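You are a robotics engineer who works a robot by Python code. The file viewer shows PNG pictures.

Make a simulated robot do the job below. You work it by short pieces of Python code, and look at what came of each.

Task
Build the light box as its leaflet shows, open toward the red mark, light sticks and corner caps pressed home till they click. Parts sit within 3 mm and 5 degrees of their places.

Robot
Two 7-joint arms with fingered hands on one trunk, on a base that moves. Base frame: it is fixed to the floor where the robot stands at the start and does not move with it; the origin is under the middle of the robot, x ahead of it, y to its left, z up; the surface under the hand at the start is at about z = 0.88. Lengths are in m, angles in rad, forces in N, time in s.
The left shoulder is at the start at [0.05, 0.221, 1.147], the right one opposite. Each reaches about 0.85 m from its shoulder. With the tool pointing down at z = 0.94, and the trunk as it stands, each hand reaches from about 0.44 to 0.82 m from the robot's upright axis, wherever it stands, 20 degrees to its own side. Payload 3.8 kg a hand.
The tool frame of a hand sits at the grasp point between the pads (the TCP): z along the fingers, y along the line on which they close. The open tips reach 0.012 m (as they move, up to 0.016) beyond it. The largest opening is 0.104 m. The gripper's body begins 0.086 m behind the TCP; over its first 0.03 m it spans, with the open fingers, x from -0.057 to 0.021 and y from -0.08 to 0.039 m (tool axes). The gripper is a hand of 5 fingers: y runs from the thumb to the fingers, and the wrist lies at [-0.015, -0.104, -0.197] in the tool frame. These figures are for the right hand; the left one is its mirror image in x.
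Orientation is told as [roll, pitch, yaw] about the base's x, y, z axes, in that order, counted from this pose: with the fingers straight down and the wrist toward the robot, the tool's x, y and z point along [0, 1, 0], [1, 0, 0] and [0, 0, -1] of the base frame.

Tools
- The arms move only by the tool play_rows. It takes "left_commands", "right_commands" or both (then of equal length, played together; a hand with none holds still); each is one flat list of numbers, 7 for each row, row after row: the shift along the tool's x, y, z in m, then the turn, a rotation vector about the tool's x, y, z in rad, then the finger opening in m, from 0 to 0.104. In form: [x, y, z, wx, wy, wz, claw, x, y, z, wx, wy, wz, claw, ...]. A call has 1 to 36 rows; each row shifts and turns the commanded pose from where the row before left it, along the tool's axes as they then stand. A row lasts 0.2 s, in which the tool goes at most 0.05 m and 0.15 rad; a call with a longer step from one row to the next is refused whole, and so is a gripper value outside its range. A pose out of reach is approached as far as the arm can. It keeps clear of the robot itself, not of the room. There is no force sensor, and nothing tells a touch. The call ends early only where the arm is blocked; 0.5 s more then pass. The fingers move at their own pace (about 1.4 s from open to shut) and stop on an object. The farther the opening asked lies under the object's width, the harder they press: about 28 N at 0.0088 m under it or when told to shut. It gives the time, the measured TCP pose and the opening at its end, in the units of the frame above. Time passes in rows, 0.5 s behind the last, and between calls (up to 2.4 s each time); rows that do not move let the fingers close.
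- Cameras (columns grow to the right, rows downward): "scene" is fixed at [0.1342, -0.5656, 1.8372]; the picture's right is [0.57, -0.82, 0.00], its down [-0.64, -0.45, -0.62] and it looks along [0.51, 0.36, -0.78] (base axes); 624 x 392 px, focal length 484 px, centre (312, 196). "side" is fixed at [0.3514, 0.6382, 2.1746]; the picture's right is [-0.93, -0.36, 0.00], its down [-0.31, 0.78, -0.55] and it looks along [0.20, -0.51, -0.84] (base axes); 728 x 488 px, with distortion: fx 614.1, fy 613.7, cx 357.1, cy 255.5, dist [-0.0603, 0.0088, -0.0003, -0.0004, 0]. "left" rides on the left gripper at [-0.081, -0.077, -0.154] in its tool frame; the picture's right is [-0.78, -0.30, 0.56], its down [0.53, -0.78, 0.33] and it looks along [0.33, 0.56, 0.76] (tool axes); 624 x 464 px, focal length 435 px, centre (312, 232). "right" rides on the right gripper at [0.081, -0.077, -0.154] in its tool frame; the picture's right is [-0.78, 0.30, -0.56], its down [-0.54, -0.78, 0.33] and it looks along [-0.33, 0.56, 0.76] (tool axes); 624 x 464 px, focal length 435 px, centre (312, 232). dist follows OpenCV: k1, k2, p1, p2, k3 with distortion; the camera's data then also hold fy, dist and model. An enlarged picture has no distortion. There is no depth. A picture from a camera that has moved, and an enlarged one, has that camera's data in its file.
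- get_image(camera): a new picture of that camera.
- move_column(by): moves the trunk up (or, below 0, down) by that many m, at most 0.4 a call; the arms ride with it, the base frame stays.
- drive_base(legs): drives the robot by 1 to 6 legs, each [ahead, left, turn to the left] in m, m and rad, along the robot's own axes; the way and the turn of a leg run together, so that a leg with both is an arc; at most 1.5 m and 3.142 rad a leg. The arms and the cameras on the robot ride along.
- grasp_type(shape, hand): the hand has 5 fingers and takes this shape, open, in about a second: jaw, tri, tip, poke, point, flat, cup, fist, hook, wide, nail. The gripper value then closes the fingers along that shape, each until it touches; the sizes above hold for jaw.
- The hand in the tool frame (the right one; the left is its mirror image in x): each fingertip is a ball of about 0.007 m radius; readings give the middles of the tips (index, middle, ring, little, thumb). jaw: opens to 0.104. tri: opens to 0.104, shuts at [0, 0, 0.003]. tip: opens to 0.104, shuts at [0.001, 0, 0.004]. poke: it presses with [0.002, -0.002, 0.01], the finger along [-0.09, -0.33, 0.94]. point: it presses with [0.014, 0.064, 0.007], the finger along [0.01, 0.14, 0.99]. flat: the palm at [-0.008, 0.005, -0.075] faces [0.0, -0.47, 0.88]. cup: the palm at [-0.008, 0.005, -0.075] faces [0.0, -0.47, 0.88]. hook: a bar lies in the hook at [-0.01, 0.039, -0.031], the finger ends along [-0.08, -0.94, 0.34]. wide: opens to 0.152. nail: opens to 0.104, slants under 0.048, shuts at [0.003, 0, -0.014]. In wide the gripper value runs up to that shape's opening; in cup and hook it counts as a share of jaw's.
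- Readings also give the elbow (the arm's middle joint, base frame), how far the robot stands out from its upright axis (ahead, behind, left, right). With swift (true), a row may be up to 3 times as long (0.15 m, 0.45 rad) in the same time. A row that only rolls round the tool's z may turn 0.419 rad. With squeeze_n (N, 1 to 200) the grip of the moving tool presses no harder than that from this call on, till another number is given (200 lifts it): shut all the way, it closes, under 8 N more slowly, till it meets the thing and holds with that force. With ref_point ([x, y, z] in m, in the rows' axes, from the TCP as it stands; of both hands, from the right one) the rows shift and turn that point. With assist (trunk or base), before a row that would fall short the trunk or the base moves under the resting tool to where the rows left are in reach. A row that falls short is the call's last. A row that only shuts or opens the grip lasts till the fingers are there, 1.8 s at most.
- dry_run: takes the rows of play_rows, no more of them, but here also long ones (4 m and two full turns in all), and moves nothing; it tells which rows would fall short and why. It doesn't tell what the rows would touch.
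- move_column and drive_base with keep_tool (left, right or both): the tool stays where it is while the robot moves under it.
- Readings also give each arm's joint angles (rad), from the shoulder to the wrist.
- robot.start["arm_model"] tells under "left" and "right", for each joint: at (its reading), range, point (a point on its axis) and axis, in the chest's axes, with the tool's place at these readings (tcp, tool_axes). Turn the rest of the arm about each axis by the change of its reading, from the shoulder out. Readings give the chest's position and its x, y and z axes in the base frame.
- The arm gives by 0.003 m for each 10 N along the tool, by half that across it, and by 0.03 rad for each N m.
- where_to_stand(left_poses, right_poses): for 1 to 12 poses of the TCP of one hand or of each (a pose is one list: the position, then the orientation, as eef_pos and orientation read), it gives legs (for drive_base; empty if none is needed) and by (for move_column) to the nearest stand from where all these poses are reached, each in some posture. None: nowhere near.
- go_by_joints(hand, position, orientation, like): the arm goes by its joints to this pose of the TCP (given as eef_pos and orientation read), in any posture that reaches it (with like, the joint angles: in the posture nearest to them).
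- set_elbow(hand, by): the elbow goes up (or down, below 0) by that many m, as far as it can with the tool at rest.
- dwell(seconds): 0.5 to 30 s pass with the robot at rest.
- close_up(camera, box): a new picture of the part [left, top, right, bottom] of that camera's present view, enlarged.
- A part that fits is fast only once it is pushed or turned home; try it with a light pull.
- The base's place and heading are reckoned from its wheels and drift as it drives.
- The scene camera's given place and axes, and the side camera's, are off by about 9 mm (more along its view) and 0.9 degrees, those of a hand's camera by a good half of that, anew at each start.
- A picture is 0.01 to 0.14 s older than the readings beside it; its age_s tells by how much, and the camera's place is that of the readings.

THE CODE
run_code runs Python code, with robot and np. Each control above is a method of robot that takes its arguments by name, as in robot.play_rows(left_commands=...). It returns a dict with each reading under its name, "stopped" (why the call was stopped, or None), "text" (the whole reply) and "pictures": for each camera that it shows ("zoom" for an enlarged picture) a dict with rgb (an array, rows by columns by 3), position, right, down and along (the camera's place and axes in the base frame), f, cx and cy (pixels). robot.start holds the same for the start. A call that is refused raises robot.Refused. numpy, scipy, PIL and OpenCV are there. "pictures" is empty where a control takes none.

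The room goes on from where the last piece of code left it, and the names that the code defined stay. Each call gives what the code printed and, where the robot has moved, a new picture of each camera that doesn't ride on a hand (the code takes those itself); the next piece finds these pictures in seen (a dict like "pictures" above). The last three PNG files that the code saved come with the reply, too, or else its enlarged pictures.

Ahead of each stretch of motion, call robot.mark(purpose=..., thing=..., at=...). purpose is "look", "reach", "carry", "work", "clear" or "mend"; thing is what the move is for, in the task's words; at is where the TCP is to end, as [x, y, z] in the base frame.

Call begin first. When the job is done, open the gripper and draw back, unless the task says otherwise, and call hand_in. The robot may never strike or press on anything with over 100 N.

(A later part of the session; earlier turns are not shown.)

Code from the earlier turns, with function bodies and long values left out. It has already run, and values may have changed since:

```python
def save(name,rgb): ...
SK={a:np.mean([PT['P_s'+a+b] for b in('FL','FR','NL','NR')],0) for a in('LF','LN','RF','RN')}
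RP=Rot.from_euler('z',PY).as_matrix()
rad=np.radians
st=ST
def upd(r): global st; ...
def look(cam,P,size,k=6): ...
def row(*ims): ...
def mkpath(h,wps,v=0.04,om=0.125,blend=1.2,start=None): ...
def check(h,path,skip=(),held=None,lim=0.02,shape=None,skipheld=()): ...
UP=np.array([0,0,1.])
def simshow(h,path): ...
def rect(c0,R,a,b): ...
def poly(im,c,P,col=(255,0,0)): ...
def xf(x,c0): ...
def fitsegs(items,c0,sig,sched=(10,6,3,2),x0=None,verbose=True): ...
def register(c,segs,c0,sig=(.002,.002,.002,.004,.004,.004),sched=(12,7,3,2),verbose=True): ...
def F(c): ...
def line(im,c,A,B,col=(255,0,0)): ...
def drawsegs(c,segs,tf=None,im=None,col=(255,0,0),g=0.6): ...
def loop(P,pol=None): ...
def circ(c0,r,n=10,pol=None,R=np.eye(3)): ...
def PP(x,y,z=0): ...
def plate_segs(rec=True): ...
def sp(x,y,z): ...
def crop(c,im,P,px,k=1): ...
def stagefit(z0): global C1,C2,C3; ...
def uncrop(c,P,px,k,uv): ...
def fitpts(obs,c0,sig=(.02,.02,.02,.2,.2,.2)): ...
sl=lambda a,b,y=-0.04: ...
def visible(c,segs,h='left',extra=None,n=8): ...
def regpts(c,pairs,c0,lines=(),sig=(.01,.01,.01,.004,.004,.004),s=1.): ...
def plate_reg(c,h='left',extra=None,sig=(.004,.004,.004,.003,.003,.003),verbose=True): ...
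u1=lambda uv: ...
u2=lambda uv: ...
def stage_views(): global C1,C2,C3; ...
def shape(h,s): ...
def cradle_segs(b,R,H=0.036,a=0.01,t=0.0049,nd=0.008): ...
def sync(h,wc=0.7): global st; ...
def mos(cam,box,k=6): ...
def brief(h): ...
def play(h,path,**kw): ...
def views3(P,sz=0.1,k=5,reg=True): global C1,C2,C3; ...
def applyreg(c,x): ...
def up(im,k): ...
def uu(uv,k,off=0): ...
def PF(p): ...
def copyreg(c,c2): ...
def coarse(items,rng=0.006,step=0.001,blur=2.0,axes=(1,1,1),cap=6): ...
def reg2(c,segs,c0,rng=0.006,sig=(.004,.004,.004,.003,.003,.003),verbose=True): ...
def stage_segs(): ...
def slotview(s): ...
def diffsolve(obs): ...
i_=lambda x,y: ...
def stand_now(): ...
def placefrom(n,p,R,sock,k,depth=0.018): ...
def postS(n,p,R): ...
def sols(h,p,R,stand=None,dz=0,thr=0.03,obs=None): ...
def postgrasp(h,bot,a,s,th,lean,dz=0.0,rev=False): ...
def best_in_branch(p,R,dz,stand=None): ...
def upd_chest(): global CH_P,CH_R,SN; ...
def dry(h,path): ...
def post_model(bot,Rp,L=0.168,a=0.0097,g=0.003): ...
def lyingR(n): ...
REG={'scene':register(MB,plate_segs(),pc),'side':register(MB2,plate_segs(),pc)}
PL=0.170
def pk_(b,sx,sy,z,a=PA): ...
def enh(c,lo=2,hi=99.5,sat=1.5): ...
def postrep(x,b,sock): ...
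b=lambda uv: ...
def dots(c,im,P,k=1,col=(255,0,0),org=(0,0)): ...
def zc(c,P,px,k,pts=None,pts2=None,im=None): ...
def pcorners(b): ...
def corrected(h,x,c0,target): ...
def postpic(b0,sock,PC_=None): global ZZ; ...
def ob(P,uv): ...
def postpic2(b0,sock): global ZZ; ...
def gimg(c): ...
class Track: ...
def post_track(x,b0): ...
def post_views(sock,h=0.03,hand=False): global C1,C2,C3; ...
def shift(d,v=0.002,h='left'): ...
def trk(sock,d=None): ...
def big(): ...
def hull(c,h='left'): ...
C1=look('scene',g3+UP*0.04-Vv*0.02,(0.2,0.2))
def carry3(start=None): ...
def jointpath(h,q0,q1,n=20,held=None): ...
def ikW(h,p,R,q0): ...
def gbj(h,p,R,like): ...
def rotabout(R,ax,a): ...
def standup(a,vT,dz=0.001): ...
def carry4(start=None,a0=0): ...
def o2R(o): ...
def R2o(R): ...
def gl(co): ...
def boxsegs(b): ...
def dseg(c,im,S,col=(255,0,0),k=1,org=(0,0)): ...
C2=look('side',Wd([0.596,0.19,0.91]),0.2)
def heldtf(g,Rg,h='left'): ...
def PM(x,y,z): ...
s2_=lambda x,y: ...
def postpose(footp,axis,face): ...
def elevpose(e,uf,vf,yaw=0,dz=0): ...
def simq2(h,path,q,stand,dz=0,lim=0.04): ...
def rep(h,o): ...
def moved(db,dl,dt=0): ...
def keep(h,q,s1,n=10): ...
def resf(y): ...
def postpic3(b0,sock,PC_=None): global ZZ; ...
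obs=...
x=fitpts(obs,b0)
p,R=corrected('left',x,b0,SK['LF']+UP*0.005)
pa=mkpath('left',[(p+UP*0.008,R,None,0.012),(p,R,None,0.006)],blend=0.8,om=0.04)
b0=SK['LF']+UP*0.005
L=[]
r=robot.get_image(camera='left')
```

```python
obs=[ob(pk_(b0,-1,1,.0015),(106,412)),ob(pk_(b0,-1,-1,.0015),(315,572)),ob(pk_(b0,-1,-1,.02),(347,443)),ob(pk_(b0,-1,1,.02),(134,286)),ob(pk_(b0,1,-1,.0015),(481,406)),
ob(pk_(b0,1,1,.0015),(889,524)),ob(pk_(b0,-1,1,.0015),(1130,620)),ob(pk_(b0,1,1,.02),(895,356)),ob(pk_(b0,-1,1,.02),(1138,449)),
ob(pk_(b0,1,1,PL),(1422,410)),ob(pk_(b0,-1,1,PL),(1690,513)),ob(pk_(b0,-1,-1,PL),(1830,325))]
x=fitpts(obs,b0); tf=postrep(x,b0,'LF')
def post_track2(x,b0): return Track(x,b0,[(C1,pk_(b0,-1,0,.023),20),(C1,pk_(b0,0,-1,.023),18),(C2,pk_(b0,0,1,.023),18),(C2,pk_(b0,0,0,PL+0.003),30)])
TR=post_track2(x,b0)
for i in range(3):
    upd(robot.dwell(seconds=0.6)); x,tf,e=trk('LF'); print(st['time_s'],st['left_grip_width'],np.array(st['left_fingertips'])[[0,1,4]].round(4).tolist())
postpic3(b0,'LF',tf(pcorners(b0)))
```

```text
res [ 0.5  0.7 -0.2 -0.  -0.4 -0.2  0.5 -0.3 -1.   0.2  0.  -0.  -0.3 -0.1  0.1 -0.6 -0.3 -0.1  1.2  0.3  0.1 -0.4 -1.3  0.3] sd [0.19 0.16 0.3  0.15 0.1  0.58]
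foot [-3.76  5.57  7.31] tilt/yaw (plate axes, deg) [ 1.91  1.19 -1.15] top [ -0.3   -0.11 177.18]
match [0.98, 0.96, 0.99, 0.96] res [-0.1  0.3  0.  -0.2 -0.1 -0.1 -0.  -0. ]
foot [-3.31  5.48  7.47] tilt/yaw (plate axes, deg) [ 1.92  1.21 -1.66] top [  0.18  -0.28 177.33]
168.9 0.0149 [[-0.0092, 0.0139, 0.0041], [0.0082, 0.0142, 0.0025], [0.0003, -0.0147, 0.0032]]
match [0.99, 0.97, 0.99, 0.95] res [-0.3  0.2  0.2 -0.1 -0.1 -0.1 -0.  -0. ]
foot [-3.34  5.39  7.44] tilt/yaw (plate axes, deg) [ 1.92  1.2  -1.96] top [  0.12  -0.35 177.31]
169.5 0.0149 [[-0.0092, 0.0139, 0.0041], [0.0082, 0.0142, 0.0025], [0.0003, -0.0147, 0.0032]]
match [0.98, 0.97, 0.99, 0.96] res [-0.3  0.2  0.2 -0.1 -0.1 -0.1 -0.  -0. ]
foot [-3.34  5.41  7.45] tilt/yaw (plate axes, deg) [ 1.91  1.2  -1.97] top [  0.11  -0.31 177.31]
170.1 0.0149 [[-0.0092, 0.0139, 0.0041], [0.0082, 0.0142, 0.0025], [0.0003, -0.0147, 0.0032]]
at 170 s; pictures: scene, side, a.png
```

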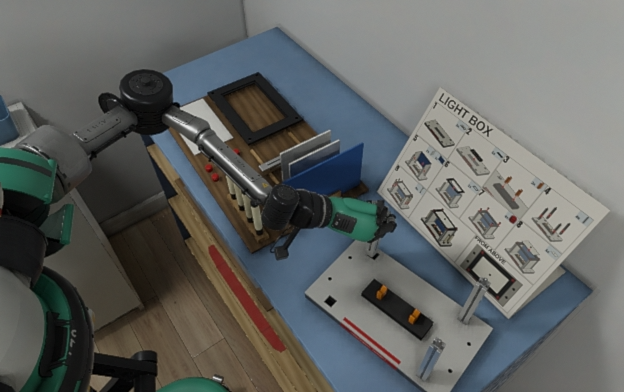

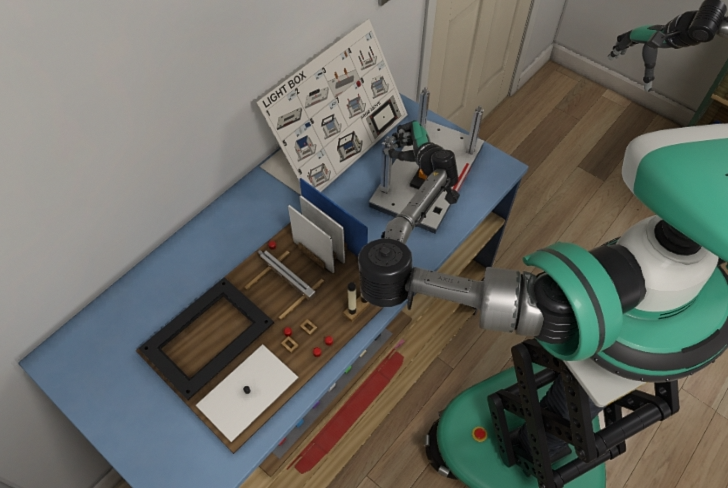

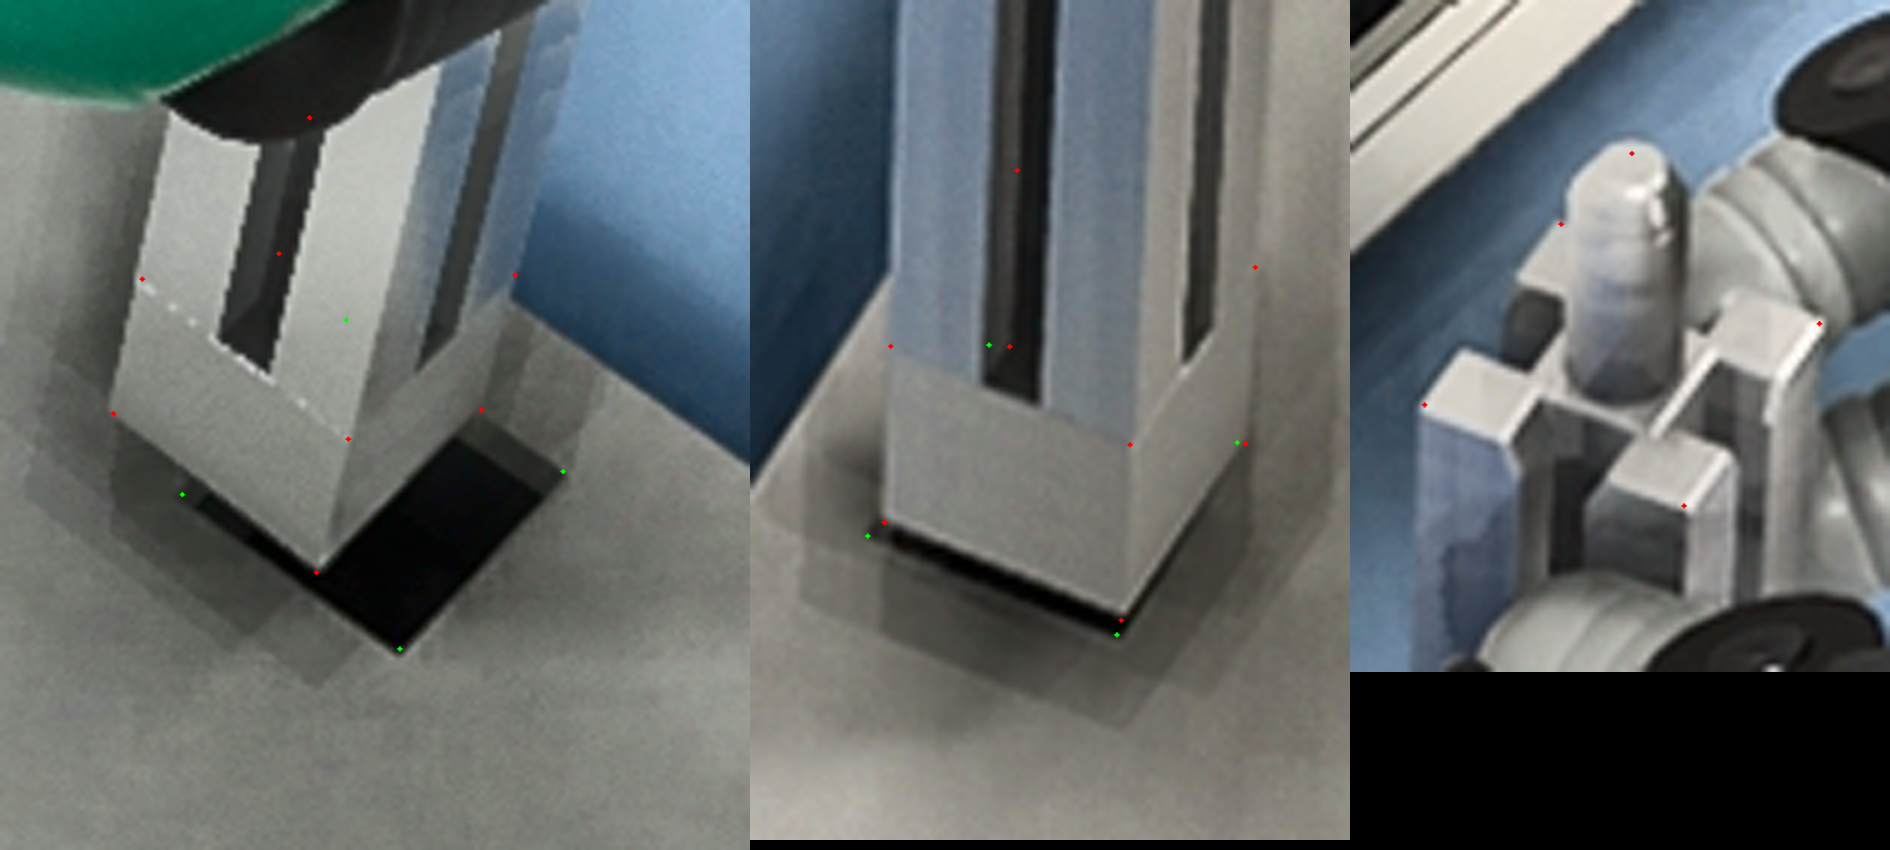

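```python
x[5]=rad(-1.4)
p,R=corrected('left',x,b0,SK['LF']+UP*0.0035)
play('left',mkpath('left',[(p,R,None,0.002)],blend=1.0,om=0.012))
TR.x=np.r_[0,0,-0.0015,0,0,0]; x,tf,e=trk('LF'); postpic3(b0,'LF',tf(pcorners(b0)))
```

```text
t 171.9 cmdT [ 0.7403 -0.0772  1.0649] meas-cmd [0.4 0.5 2.3] [ 0.06 -0.07 -0.21] w 0.0149 q [ 1.43  0.91 -1.66  1.87  0.13 -0.95  0.27] elbowT [0.44 0.28 1.23]
match [0.92, 0.76, 0.99, 0.86] res [-0.3  0.5  0.2 -0.4 -0.1 -0.1 -0.  -0. ]
foot [ 1.   -1.54  2.78] tilt/yaw (plate axes, deg) [-0.74 -0.3  -1.68] top [  0.13   0.66 172.77]
at 172 s; pictures: scene, side, a.png
```

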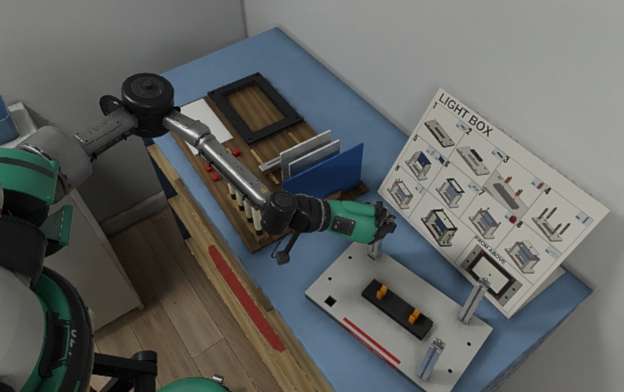

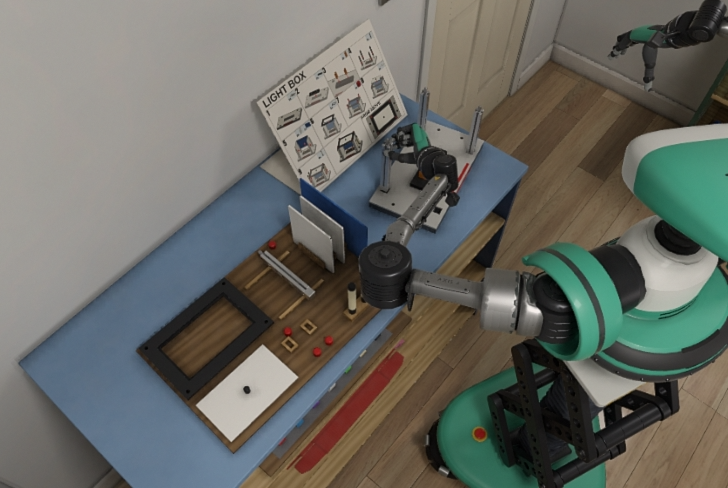

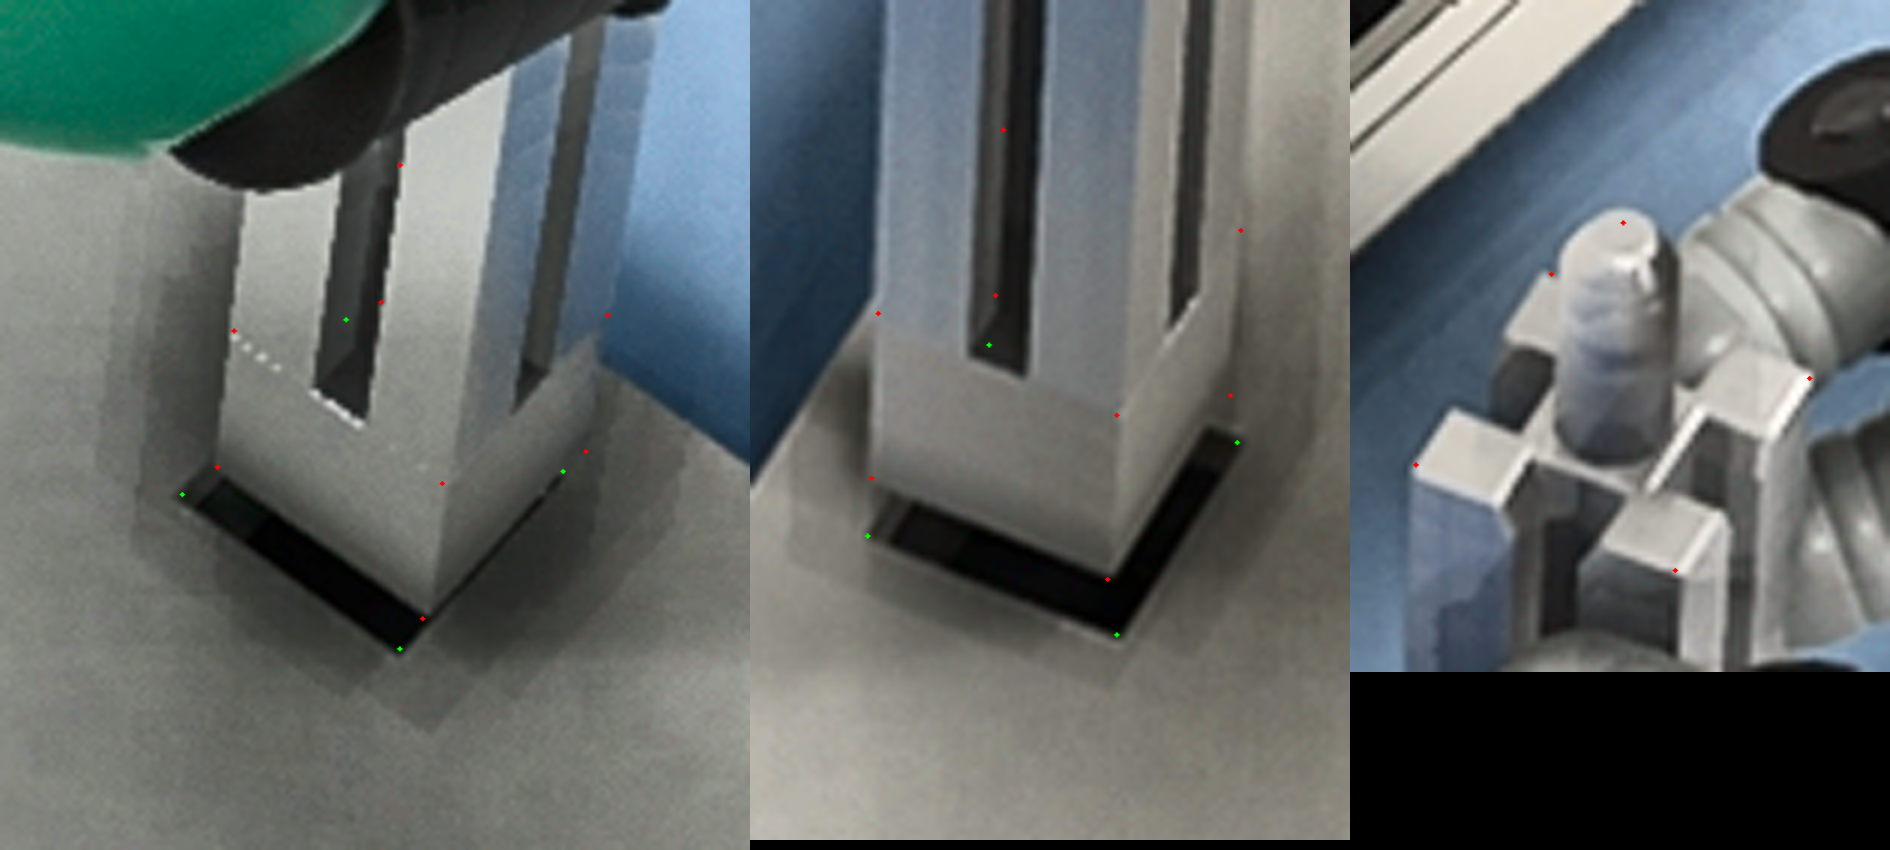

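```python
obs=[ob(pk_(b0,-1,1,.0015),(218,470)),ob(pk_(b0,-1,-1,.0015),(434,613)),ob(pk_(b0,-1,-1,.02),(453,483)),ob(pk_(b0,-1,1,.02),(233,335)),ob(pk_(b0,1,-1,.0015),(588,448)),
ob(pk_(b0,1,1,.0015),(872,478)),ob(pk_(b0,-1,1,.0015),(1113,575)),ob(pk_(b0,1,1,.02),(877,318)),ob(pk_(b0,-1,1,.02),(1122,413)),
ob(pk_(b0,1,1,PL),(1413,467)),ob(pk_(b0,-1,1,PL),(1681,570)),ob(pk_(b0,-1,-1,PL),(1813,378))]
x=fitpts(obs,b0); tf=postrep(x,b0,'LF'); TR=post_track2(x,b0); e=tf(b0)-SK['LF']
d=np.array([-e[0],-e[1],-0.001]); shift(d,0.0012); x,tf,e=trk('LF',d); postpic3(b0,'LF',tf(pcorners(b0)))
```

```text
res [ 0.5 -0.2 -0.7  0.6 -0.7  0.3  0.7  0.3 -0.1 -0.7  0.  -0.1 -0.3 -0.3  0.3 -0.1 -0.2  0.1  0.8  0.5 -0.   0.  -0.9 -0.5] sd [0.19 0.16 0.3  0.15 0.1  0.58]
foot [ 1.14 -1.67  2.56] tilt/yaw (plate axes, deg) [-0.75 -0.34 -0.07] top [  0.14   0.55 172.54]
t 173.0 cmdT [ 0.7387 -0.0759  1.0639] meas-cmd [0.4 0.6 1.7] [ 0.07 -0.11 -0.22] w 0.0149 q [ 1.43  0.92 -1.66  1.88  0.13 -0.95  0.27] elbowT [0.44 0.29 1.23]
match [0.98, 0.88, 0.99, 0.97] res [ 0.2 -0.3 -0.1  0.3  0.1  0.1  0.   0. ]
foot [0.17 0.06 1.62] tilt/yaw (plate axes, deg) [-0.76 -0.35  0.86] top [ -0.9   2.3 171.6]
at 173 s; pictures: scene, side, a.png
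```

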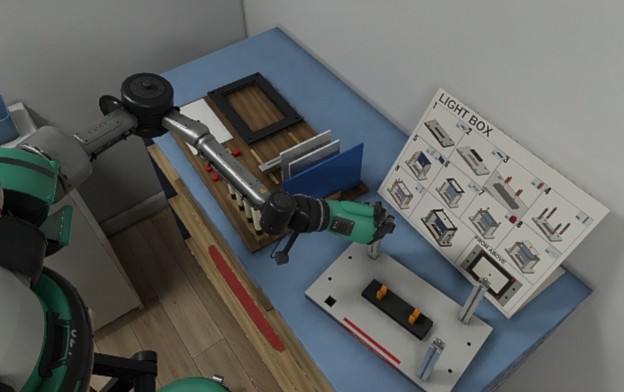

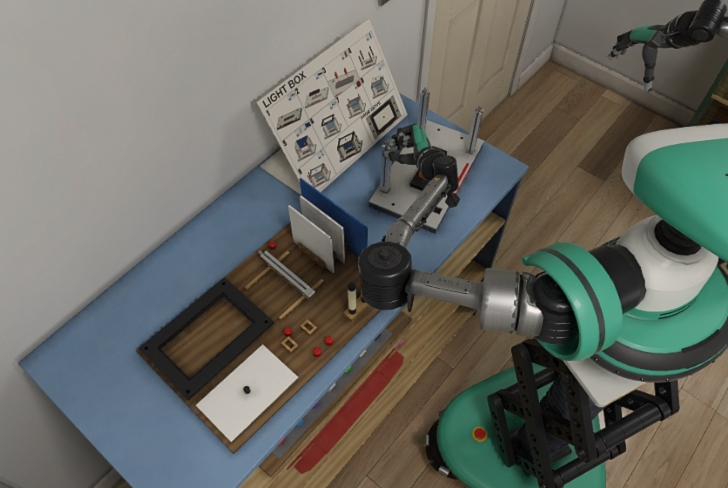

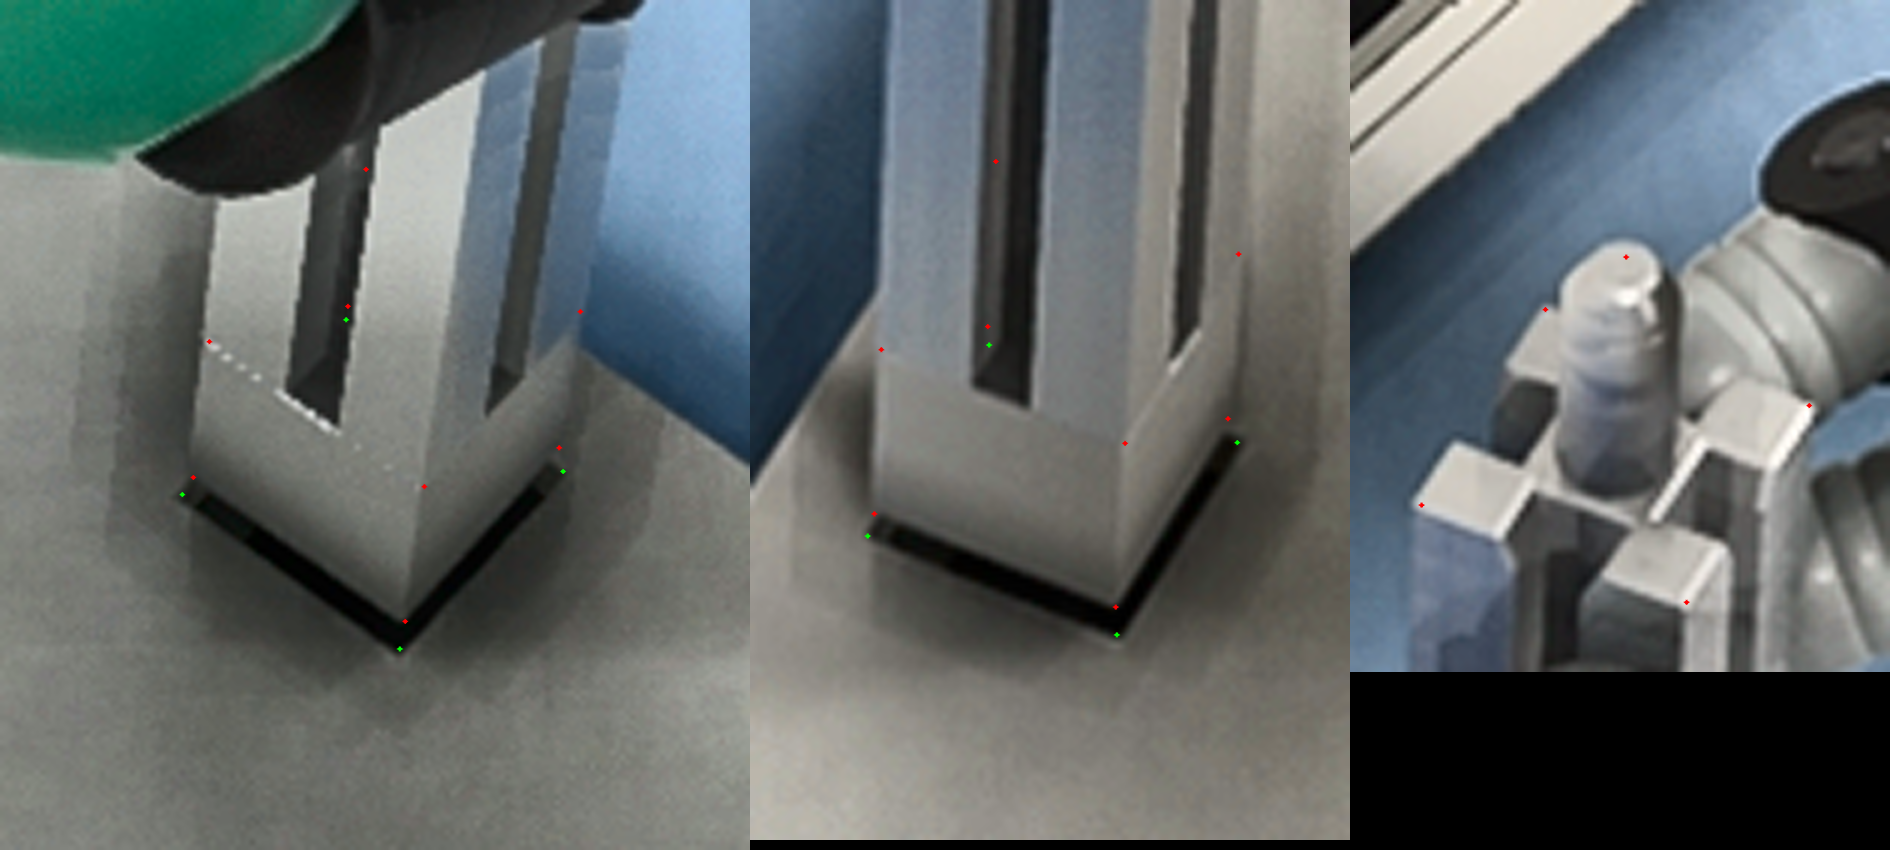

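```python
d=np.array([0,0,-0.005]); shift(d,0.002); x,tf,e=trk('LF',d)
if e[2]<-0.0022:
    d=RP@np.array([0.0007,-0.0015,-0.0185-e[2]]); shift(d,0.004); x,tf,e=trk('LF',np.array([0,0,d[2]]))
postpic3(SK['LF']+UP*e[2],'LF',tf(pcorners(b0)))
```

```text
t 174.3 cmdT [ 0.7387 -0.0759  1.0589] meas-cmd [-0.5 -0.4  3.8] [-0.16 -0.06 -0.21] w 0.0149 q [ 1.42  0.92 -1.66  1.88  0.12 -0.95  0.28] elbowT [0.44 0.28 1.23]
match [0.97, 0.82, 0.96, 0.95] res [ 0.3 -0.3 -0.2  0.2  0.1  0.1  0.   0. ]
foot [-0.54  1.28  0.05] tilt/yaw (plate axes, deg) [-0.33 -0.7   1.13] top [ -2.62   2.23 170.04]
at 174 s; pictures: scene, side, a.png
```

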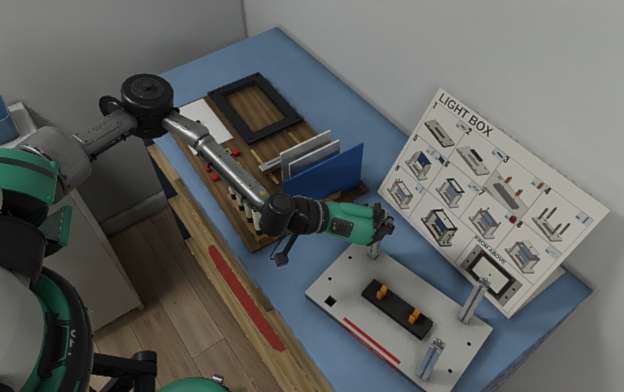

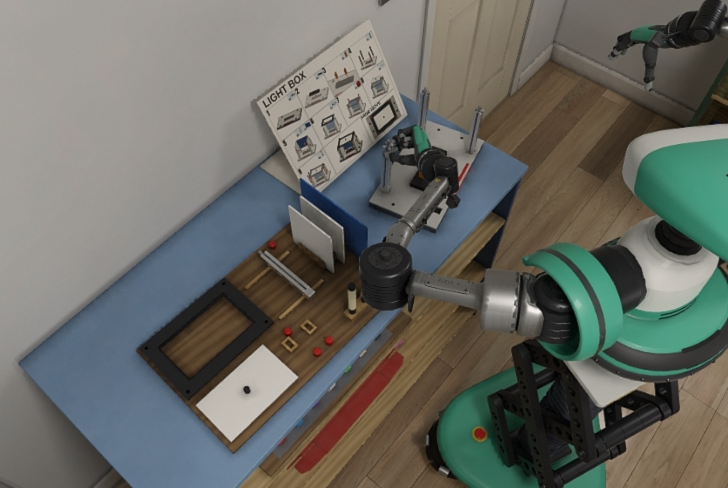

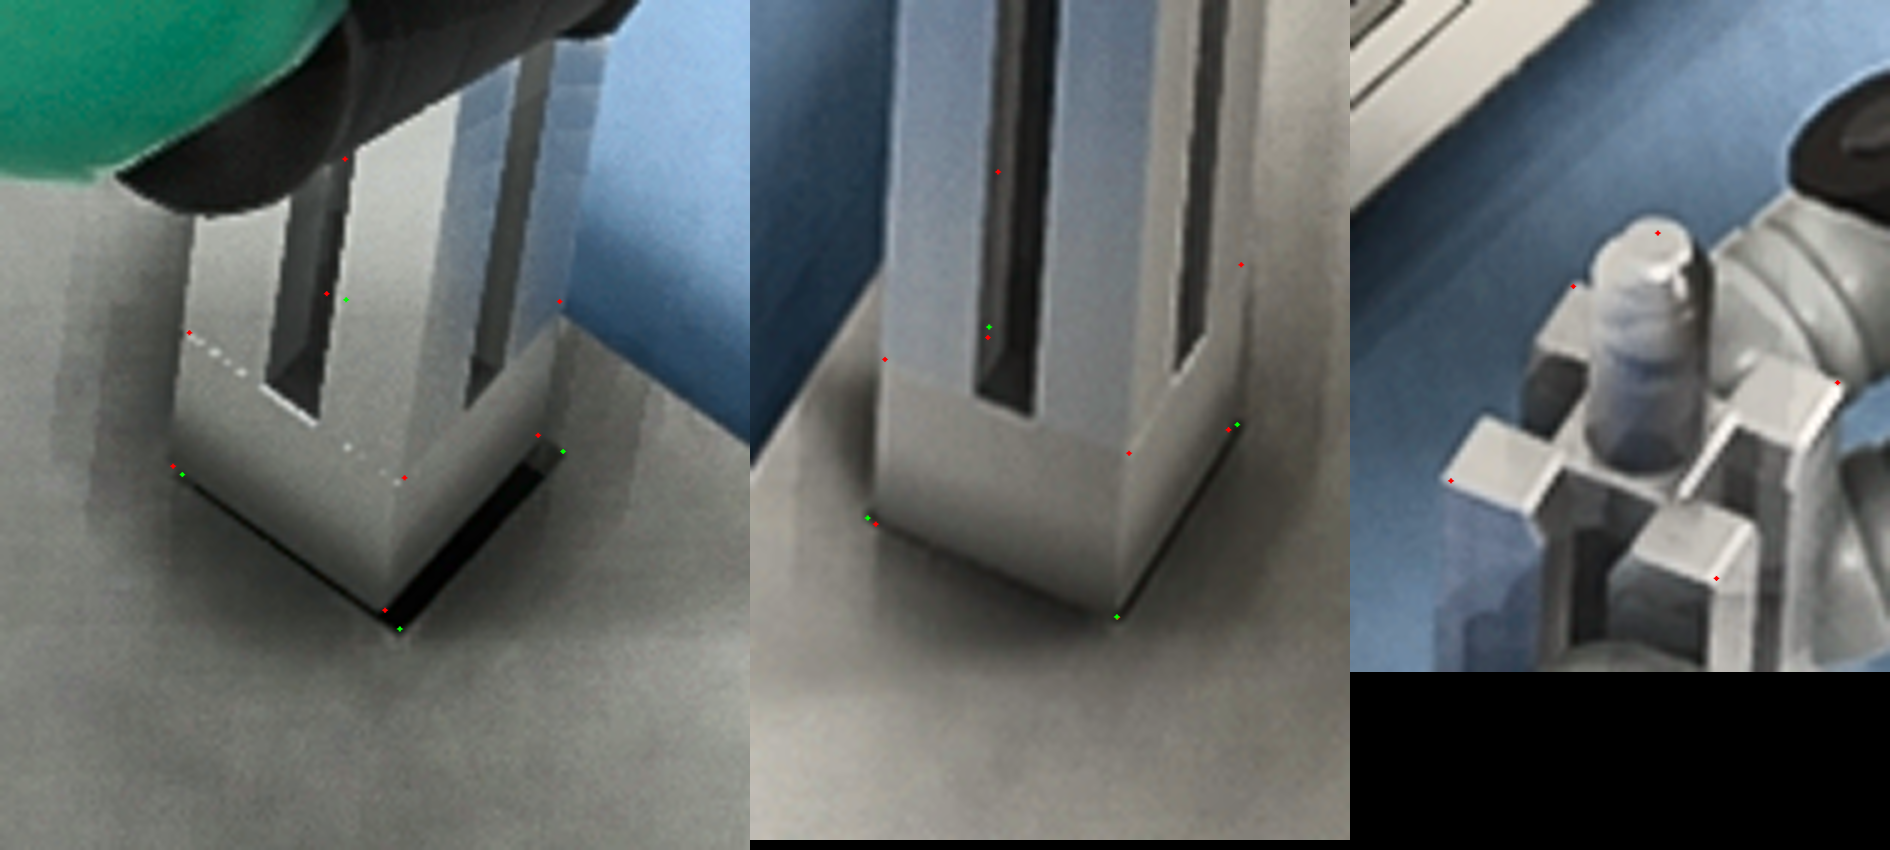

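```python
d=RP@np.array([0.0006,-0.0014,0.0022]); shift(d,0.0012); x,tf,e=trk('LF',np.array([d[0],d[1],0]))
postpic3(SK['LF']+UP*e[2],'LF',tf(pcorners(b0)))
```

```text
t 175.2 cmdT [ 0.7397 -0.077   1.0611] meas-cmd [-1.5 -0.6  1.9] [ 0.08 -0.02 -0.21] w 0.0149 q [ 1.42  0.91 -1.66  1.87  0.12 -0.95  0.28] elbowT [0.44 0.28 1.23]
match [0.98, 0.79, 0.98, 0.93] res [ 0.4 -0.5 -0.2  0.3  0.2  0.2  0.   0. ]
foot [-0.45  1.32 -0.07] tilt/yaw (plate axes, deg) [ 0.07 -0.31  1.66] top [ -1.38   1.08 169.92]
at 175 s; pictures: scene, side, a.png
```

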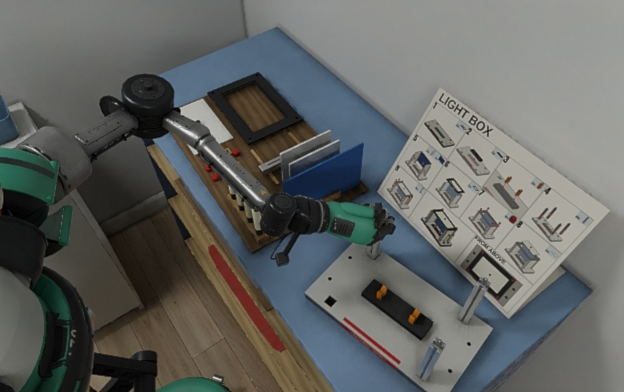

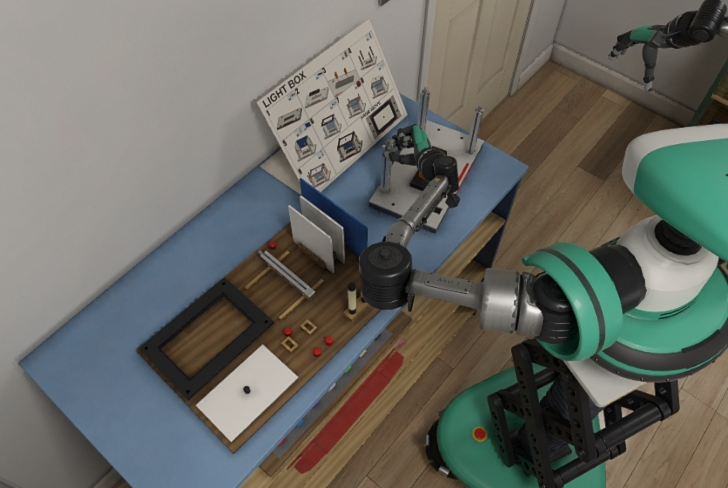

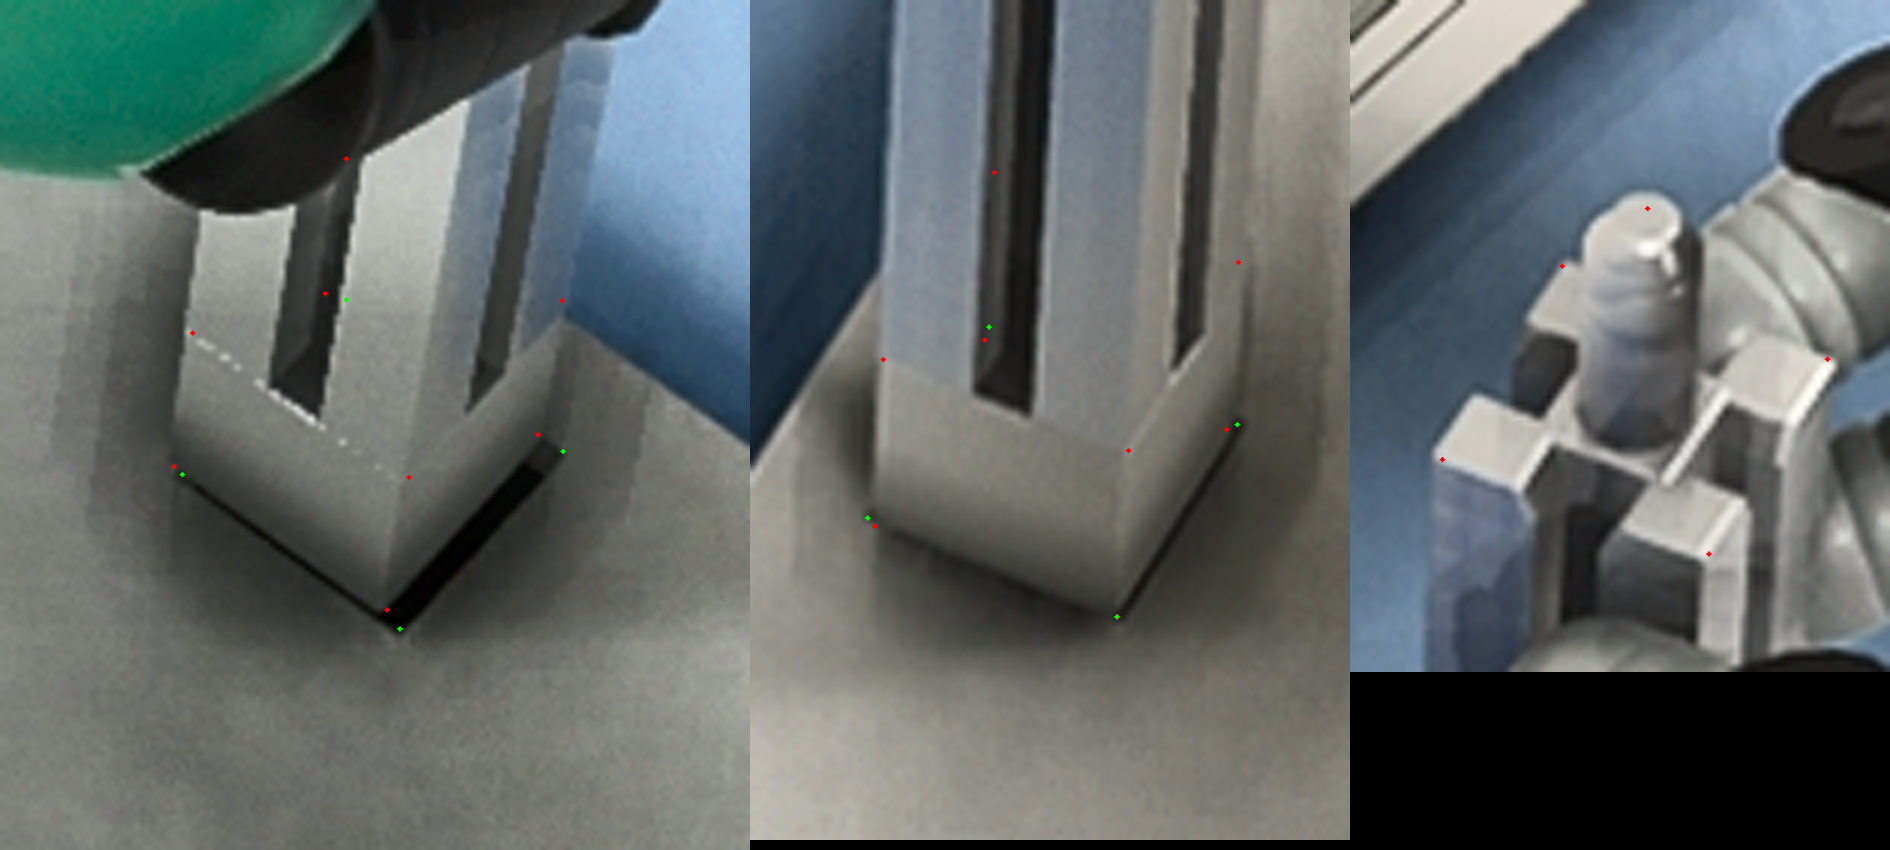

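```python
d=RP@np.array([0.0005,-0.001,0.0006]); shift(d,0.0008); x,tf,e=trk('LF',np.array([d[0],d[1],0]))
postpic3(SK['LF']+UP*e[2],'LF',tf(pcorners(b0)))
```

```text
t 175.9 cmdT [ 0.7404 -0.0779  1.0617] meas-cmd [0.3 0.5 0.7] [ 0.07  0.1  -0.21] w 0.0149 q [ 1.42  0.91 -1.66  1.87  0.13 -0.95  0.27] elbowT [0.44 0.28 1.23]
match [0.97, 0.82, 0.99, 0.93] res [ 0.4 -0.4 -0.2  0.2  0.2  0.2  0.   0. ]
foot [-0.47  1.3  -0.16] tilt/yaw (plate axes, deg) [ 0.25 -0.11  1.57] top [ -0.79   0.54 169.84]
at 176 s; pictures: scene, side, a.png
```

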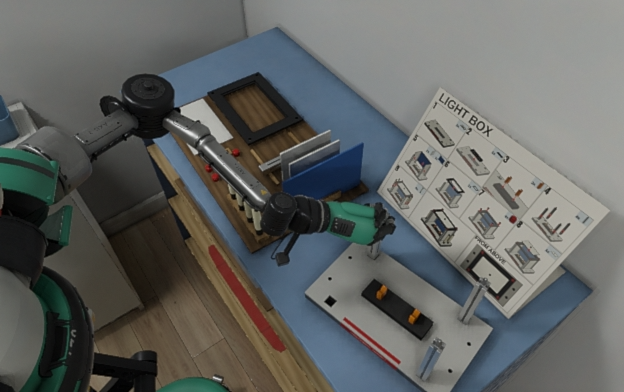

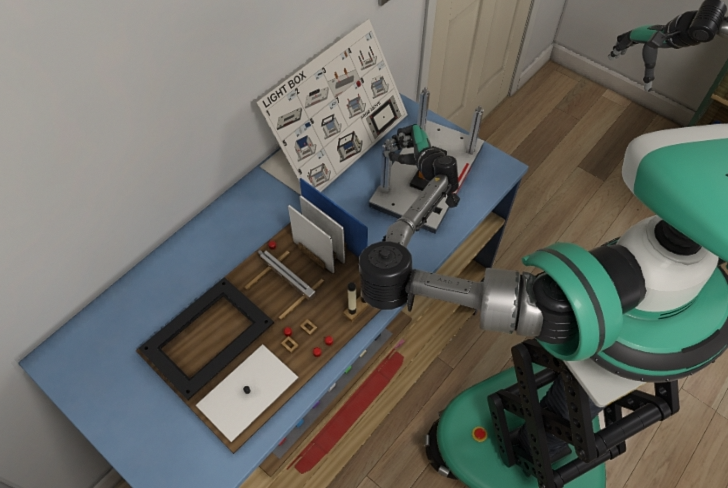

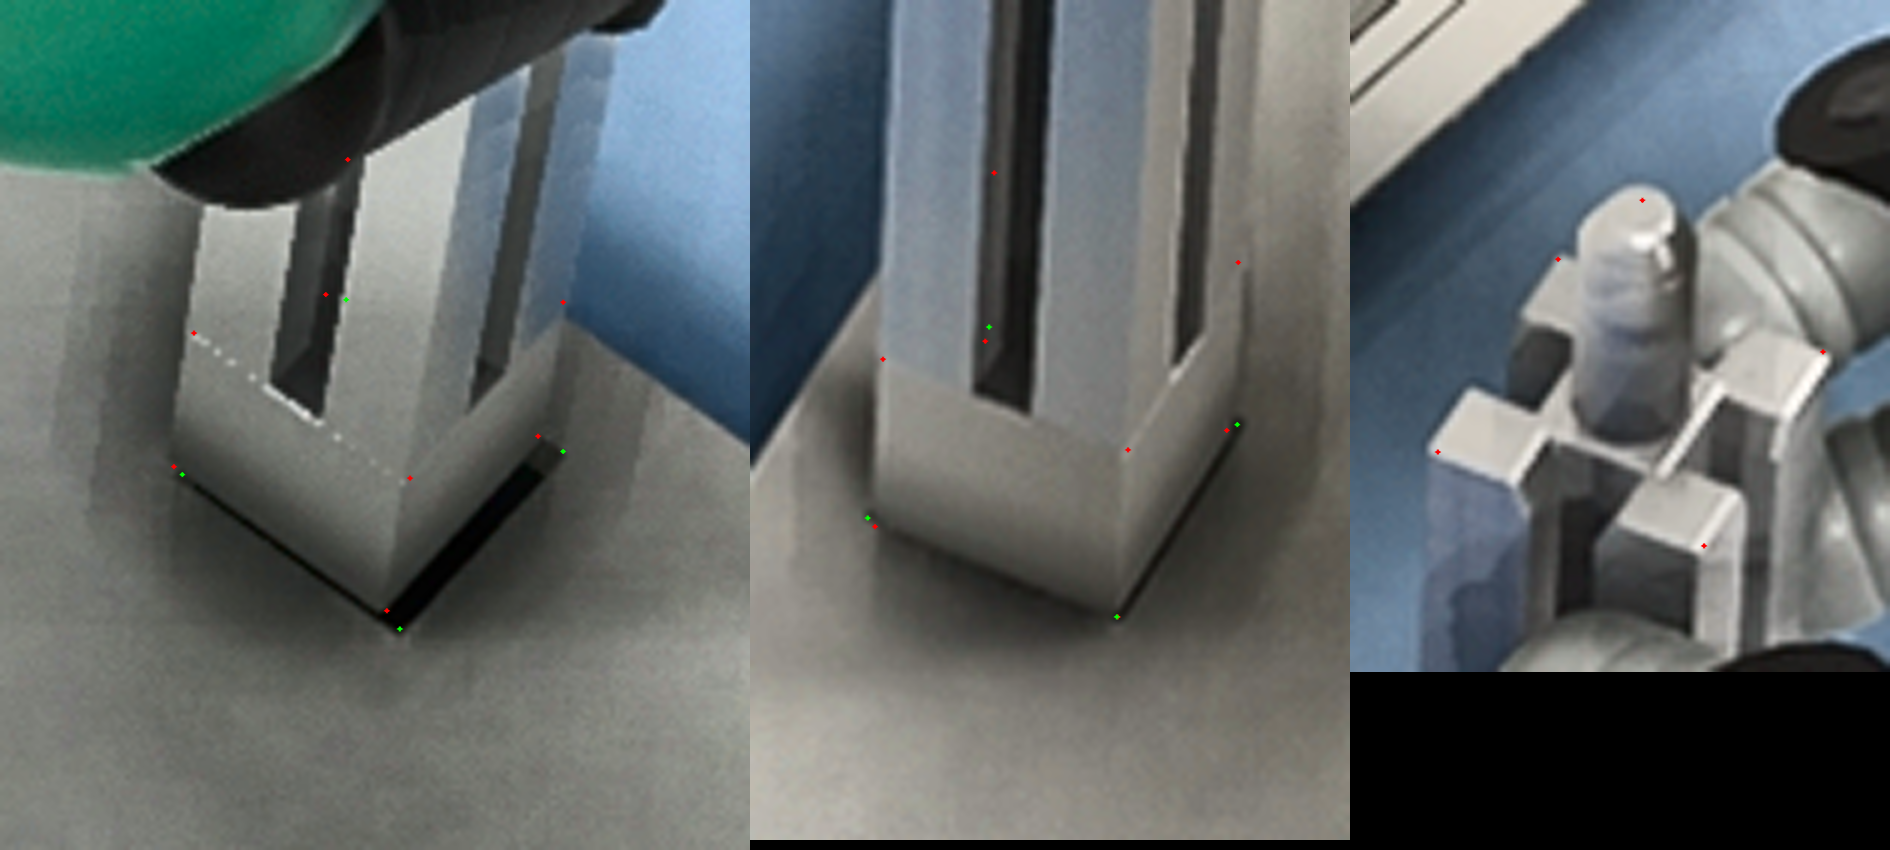

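```python
for i in range(3):
    d=RP@np.array([0.0003,-0.002,0.0]); shift(d,0.0012); x,tf,e=trk('LF')
    if (e@RP)[1]<0.0007: break
postpic3(SK['LF']+UP*e[2],'LF',tf(pcorners(b0)))
```

```text
t 177.0 cmdT [ 0.7413 -0.0797  1.0617] meas-cmd [ 0.4 -0.1  1.9] [-0.05  0.01 -0.16] w 0.0149 q [ 1.42  0.9  -1.66  1.86  0.13 -0.95  0.28] elbowT [0.44 0.28 1.23]
match [0.97, 0.89, 0.99, 0.93] res [ 0.2 -0.3 -0.1  0.1  0.2  0.2  0.   0. ]
foot [ 0.76 -3.68 -0.18] tilt/yaw (plate axes, deg) [-0.66 -0.12  0.97] top [  0.37  -1.73 169.81]
at 177 s; pictures: scene, side, a.png
```

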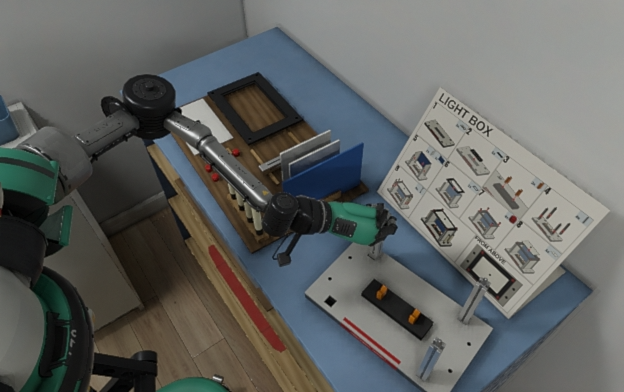

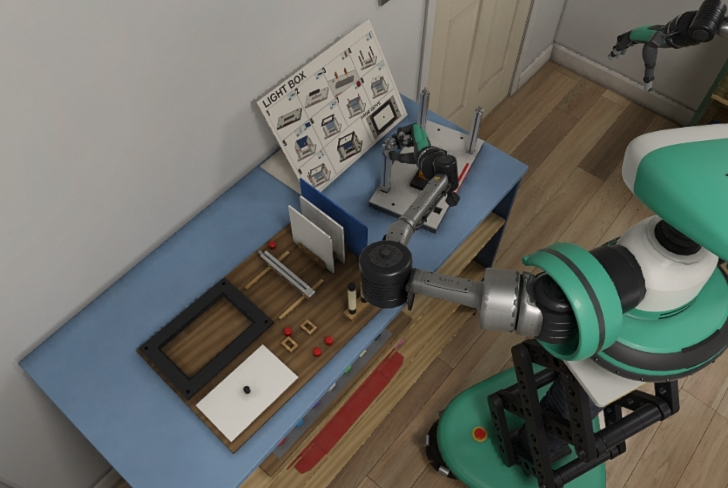

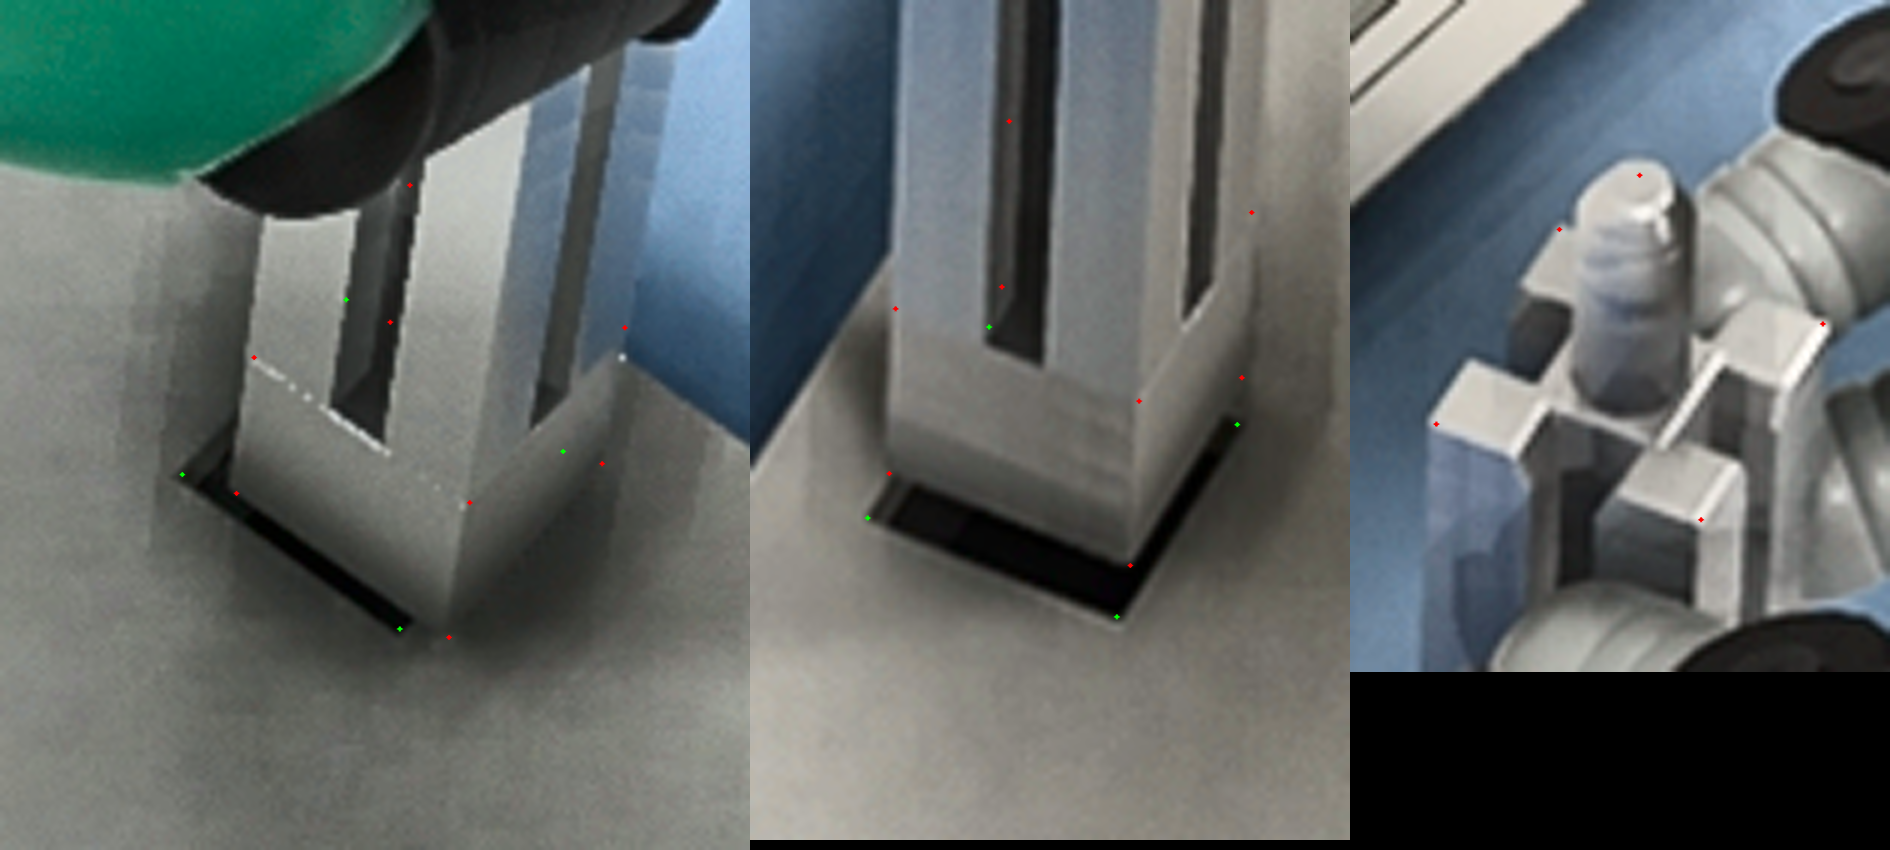

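```python
d=np.array([-e[0],-e[1],0])*0.95+UP*0.0006; shift(d,0.0012); x,tf,e=trk('LF',d)
postpic3(SK['LF']+UP*e[2],'LF',tf(pcorners(b0)))
```

```text
t 178.1 cmdT [ 0.7396 -0.0765  1.0623] meas-cmd [-1.7 -0.9  1.8] [ 0.01  0.05 -0.27] w 0.0149 q [ 1.42  0.91 -1.66  1.88  0.13 -0.95  0.27] elbowT [0.44 0.28 1.23]
match [0.97, 0.93, 0.97, 0.95] res [-0.   0.2  0.  -0.1 -0.  -0.  -0.  -0. ]
foot [-0.03 -1.38  0.05] tilt/yaw (plate axes, deg) [-0.77 -0.23  0.2 ] top [ -0.71   0.92 170.03]
at 178 s; pictures: scene, side, a.png
```

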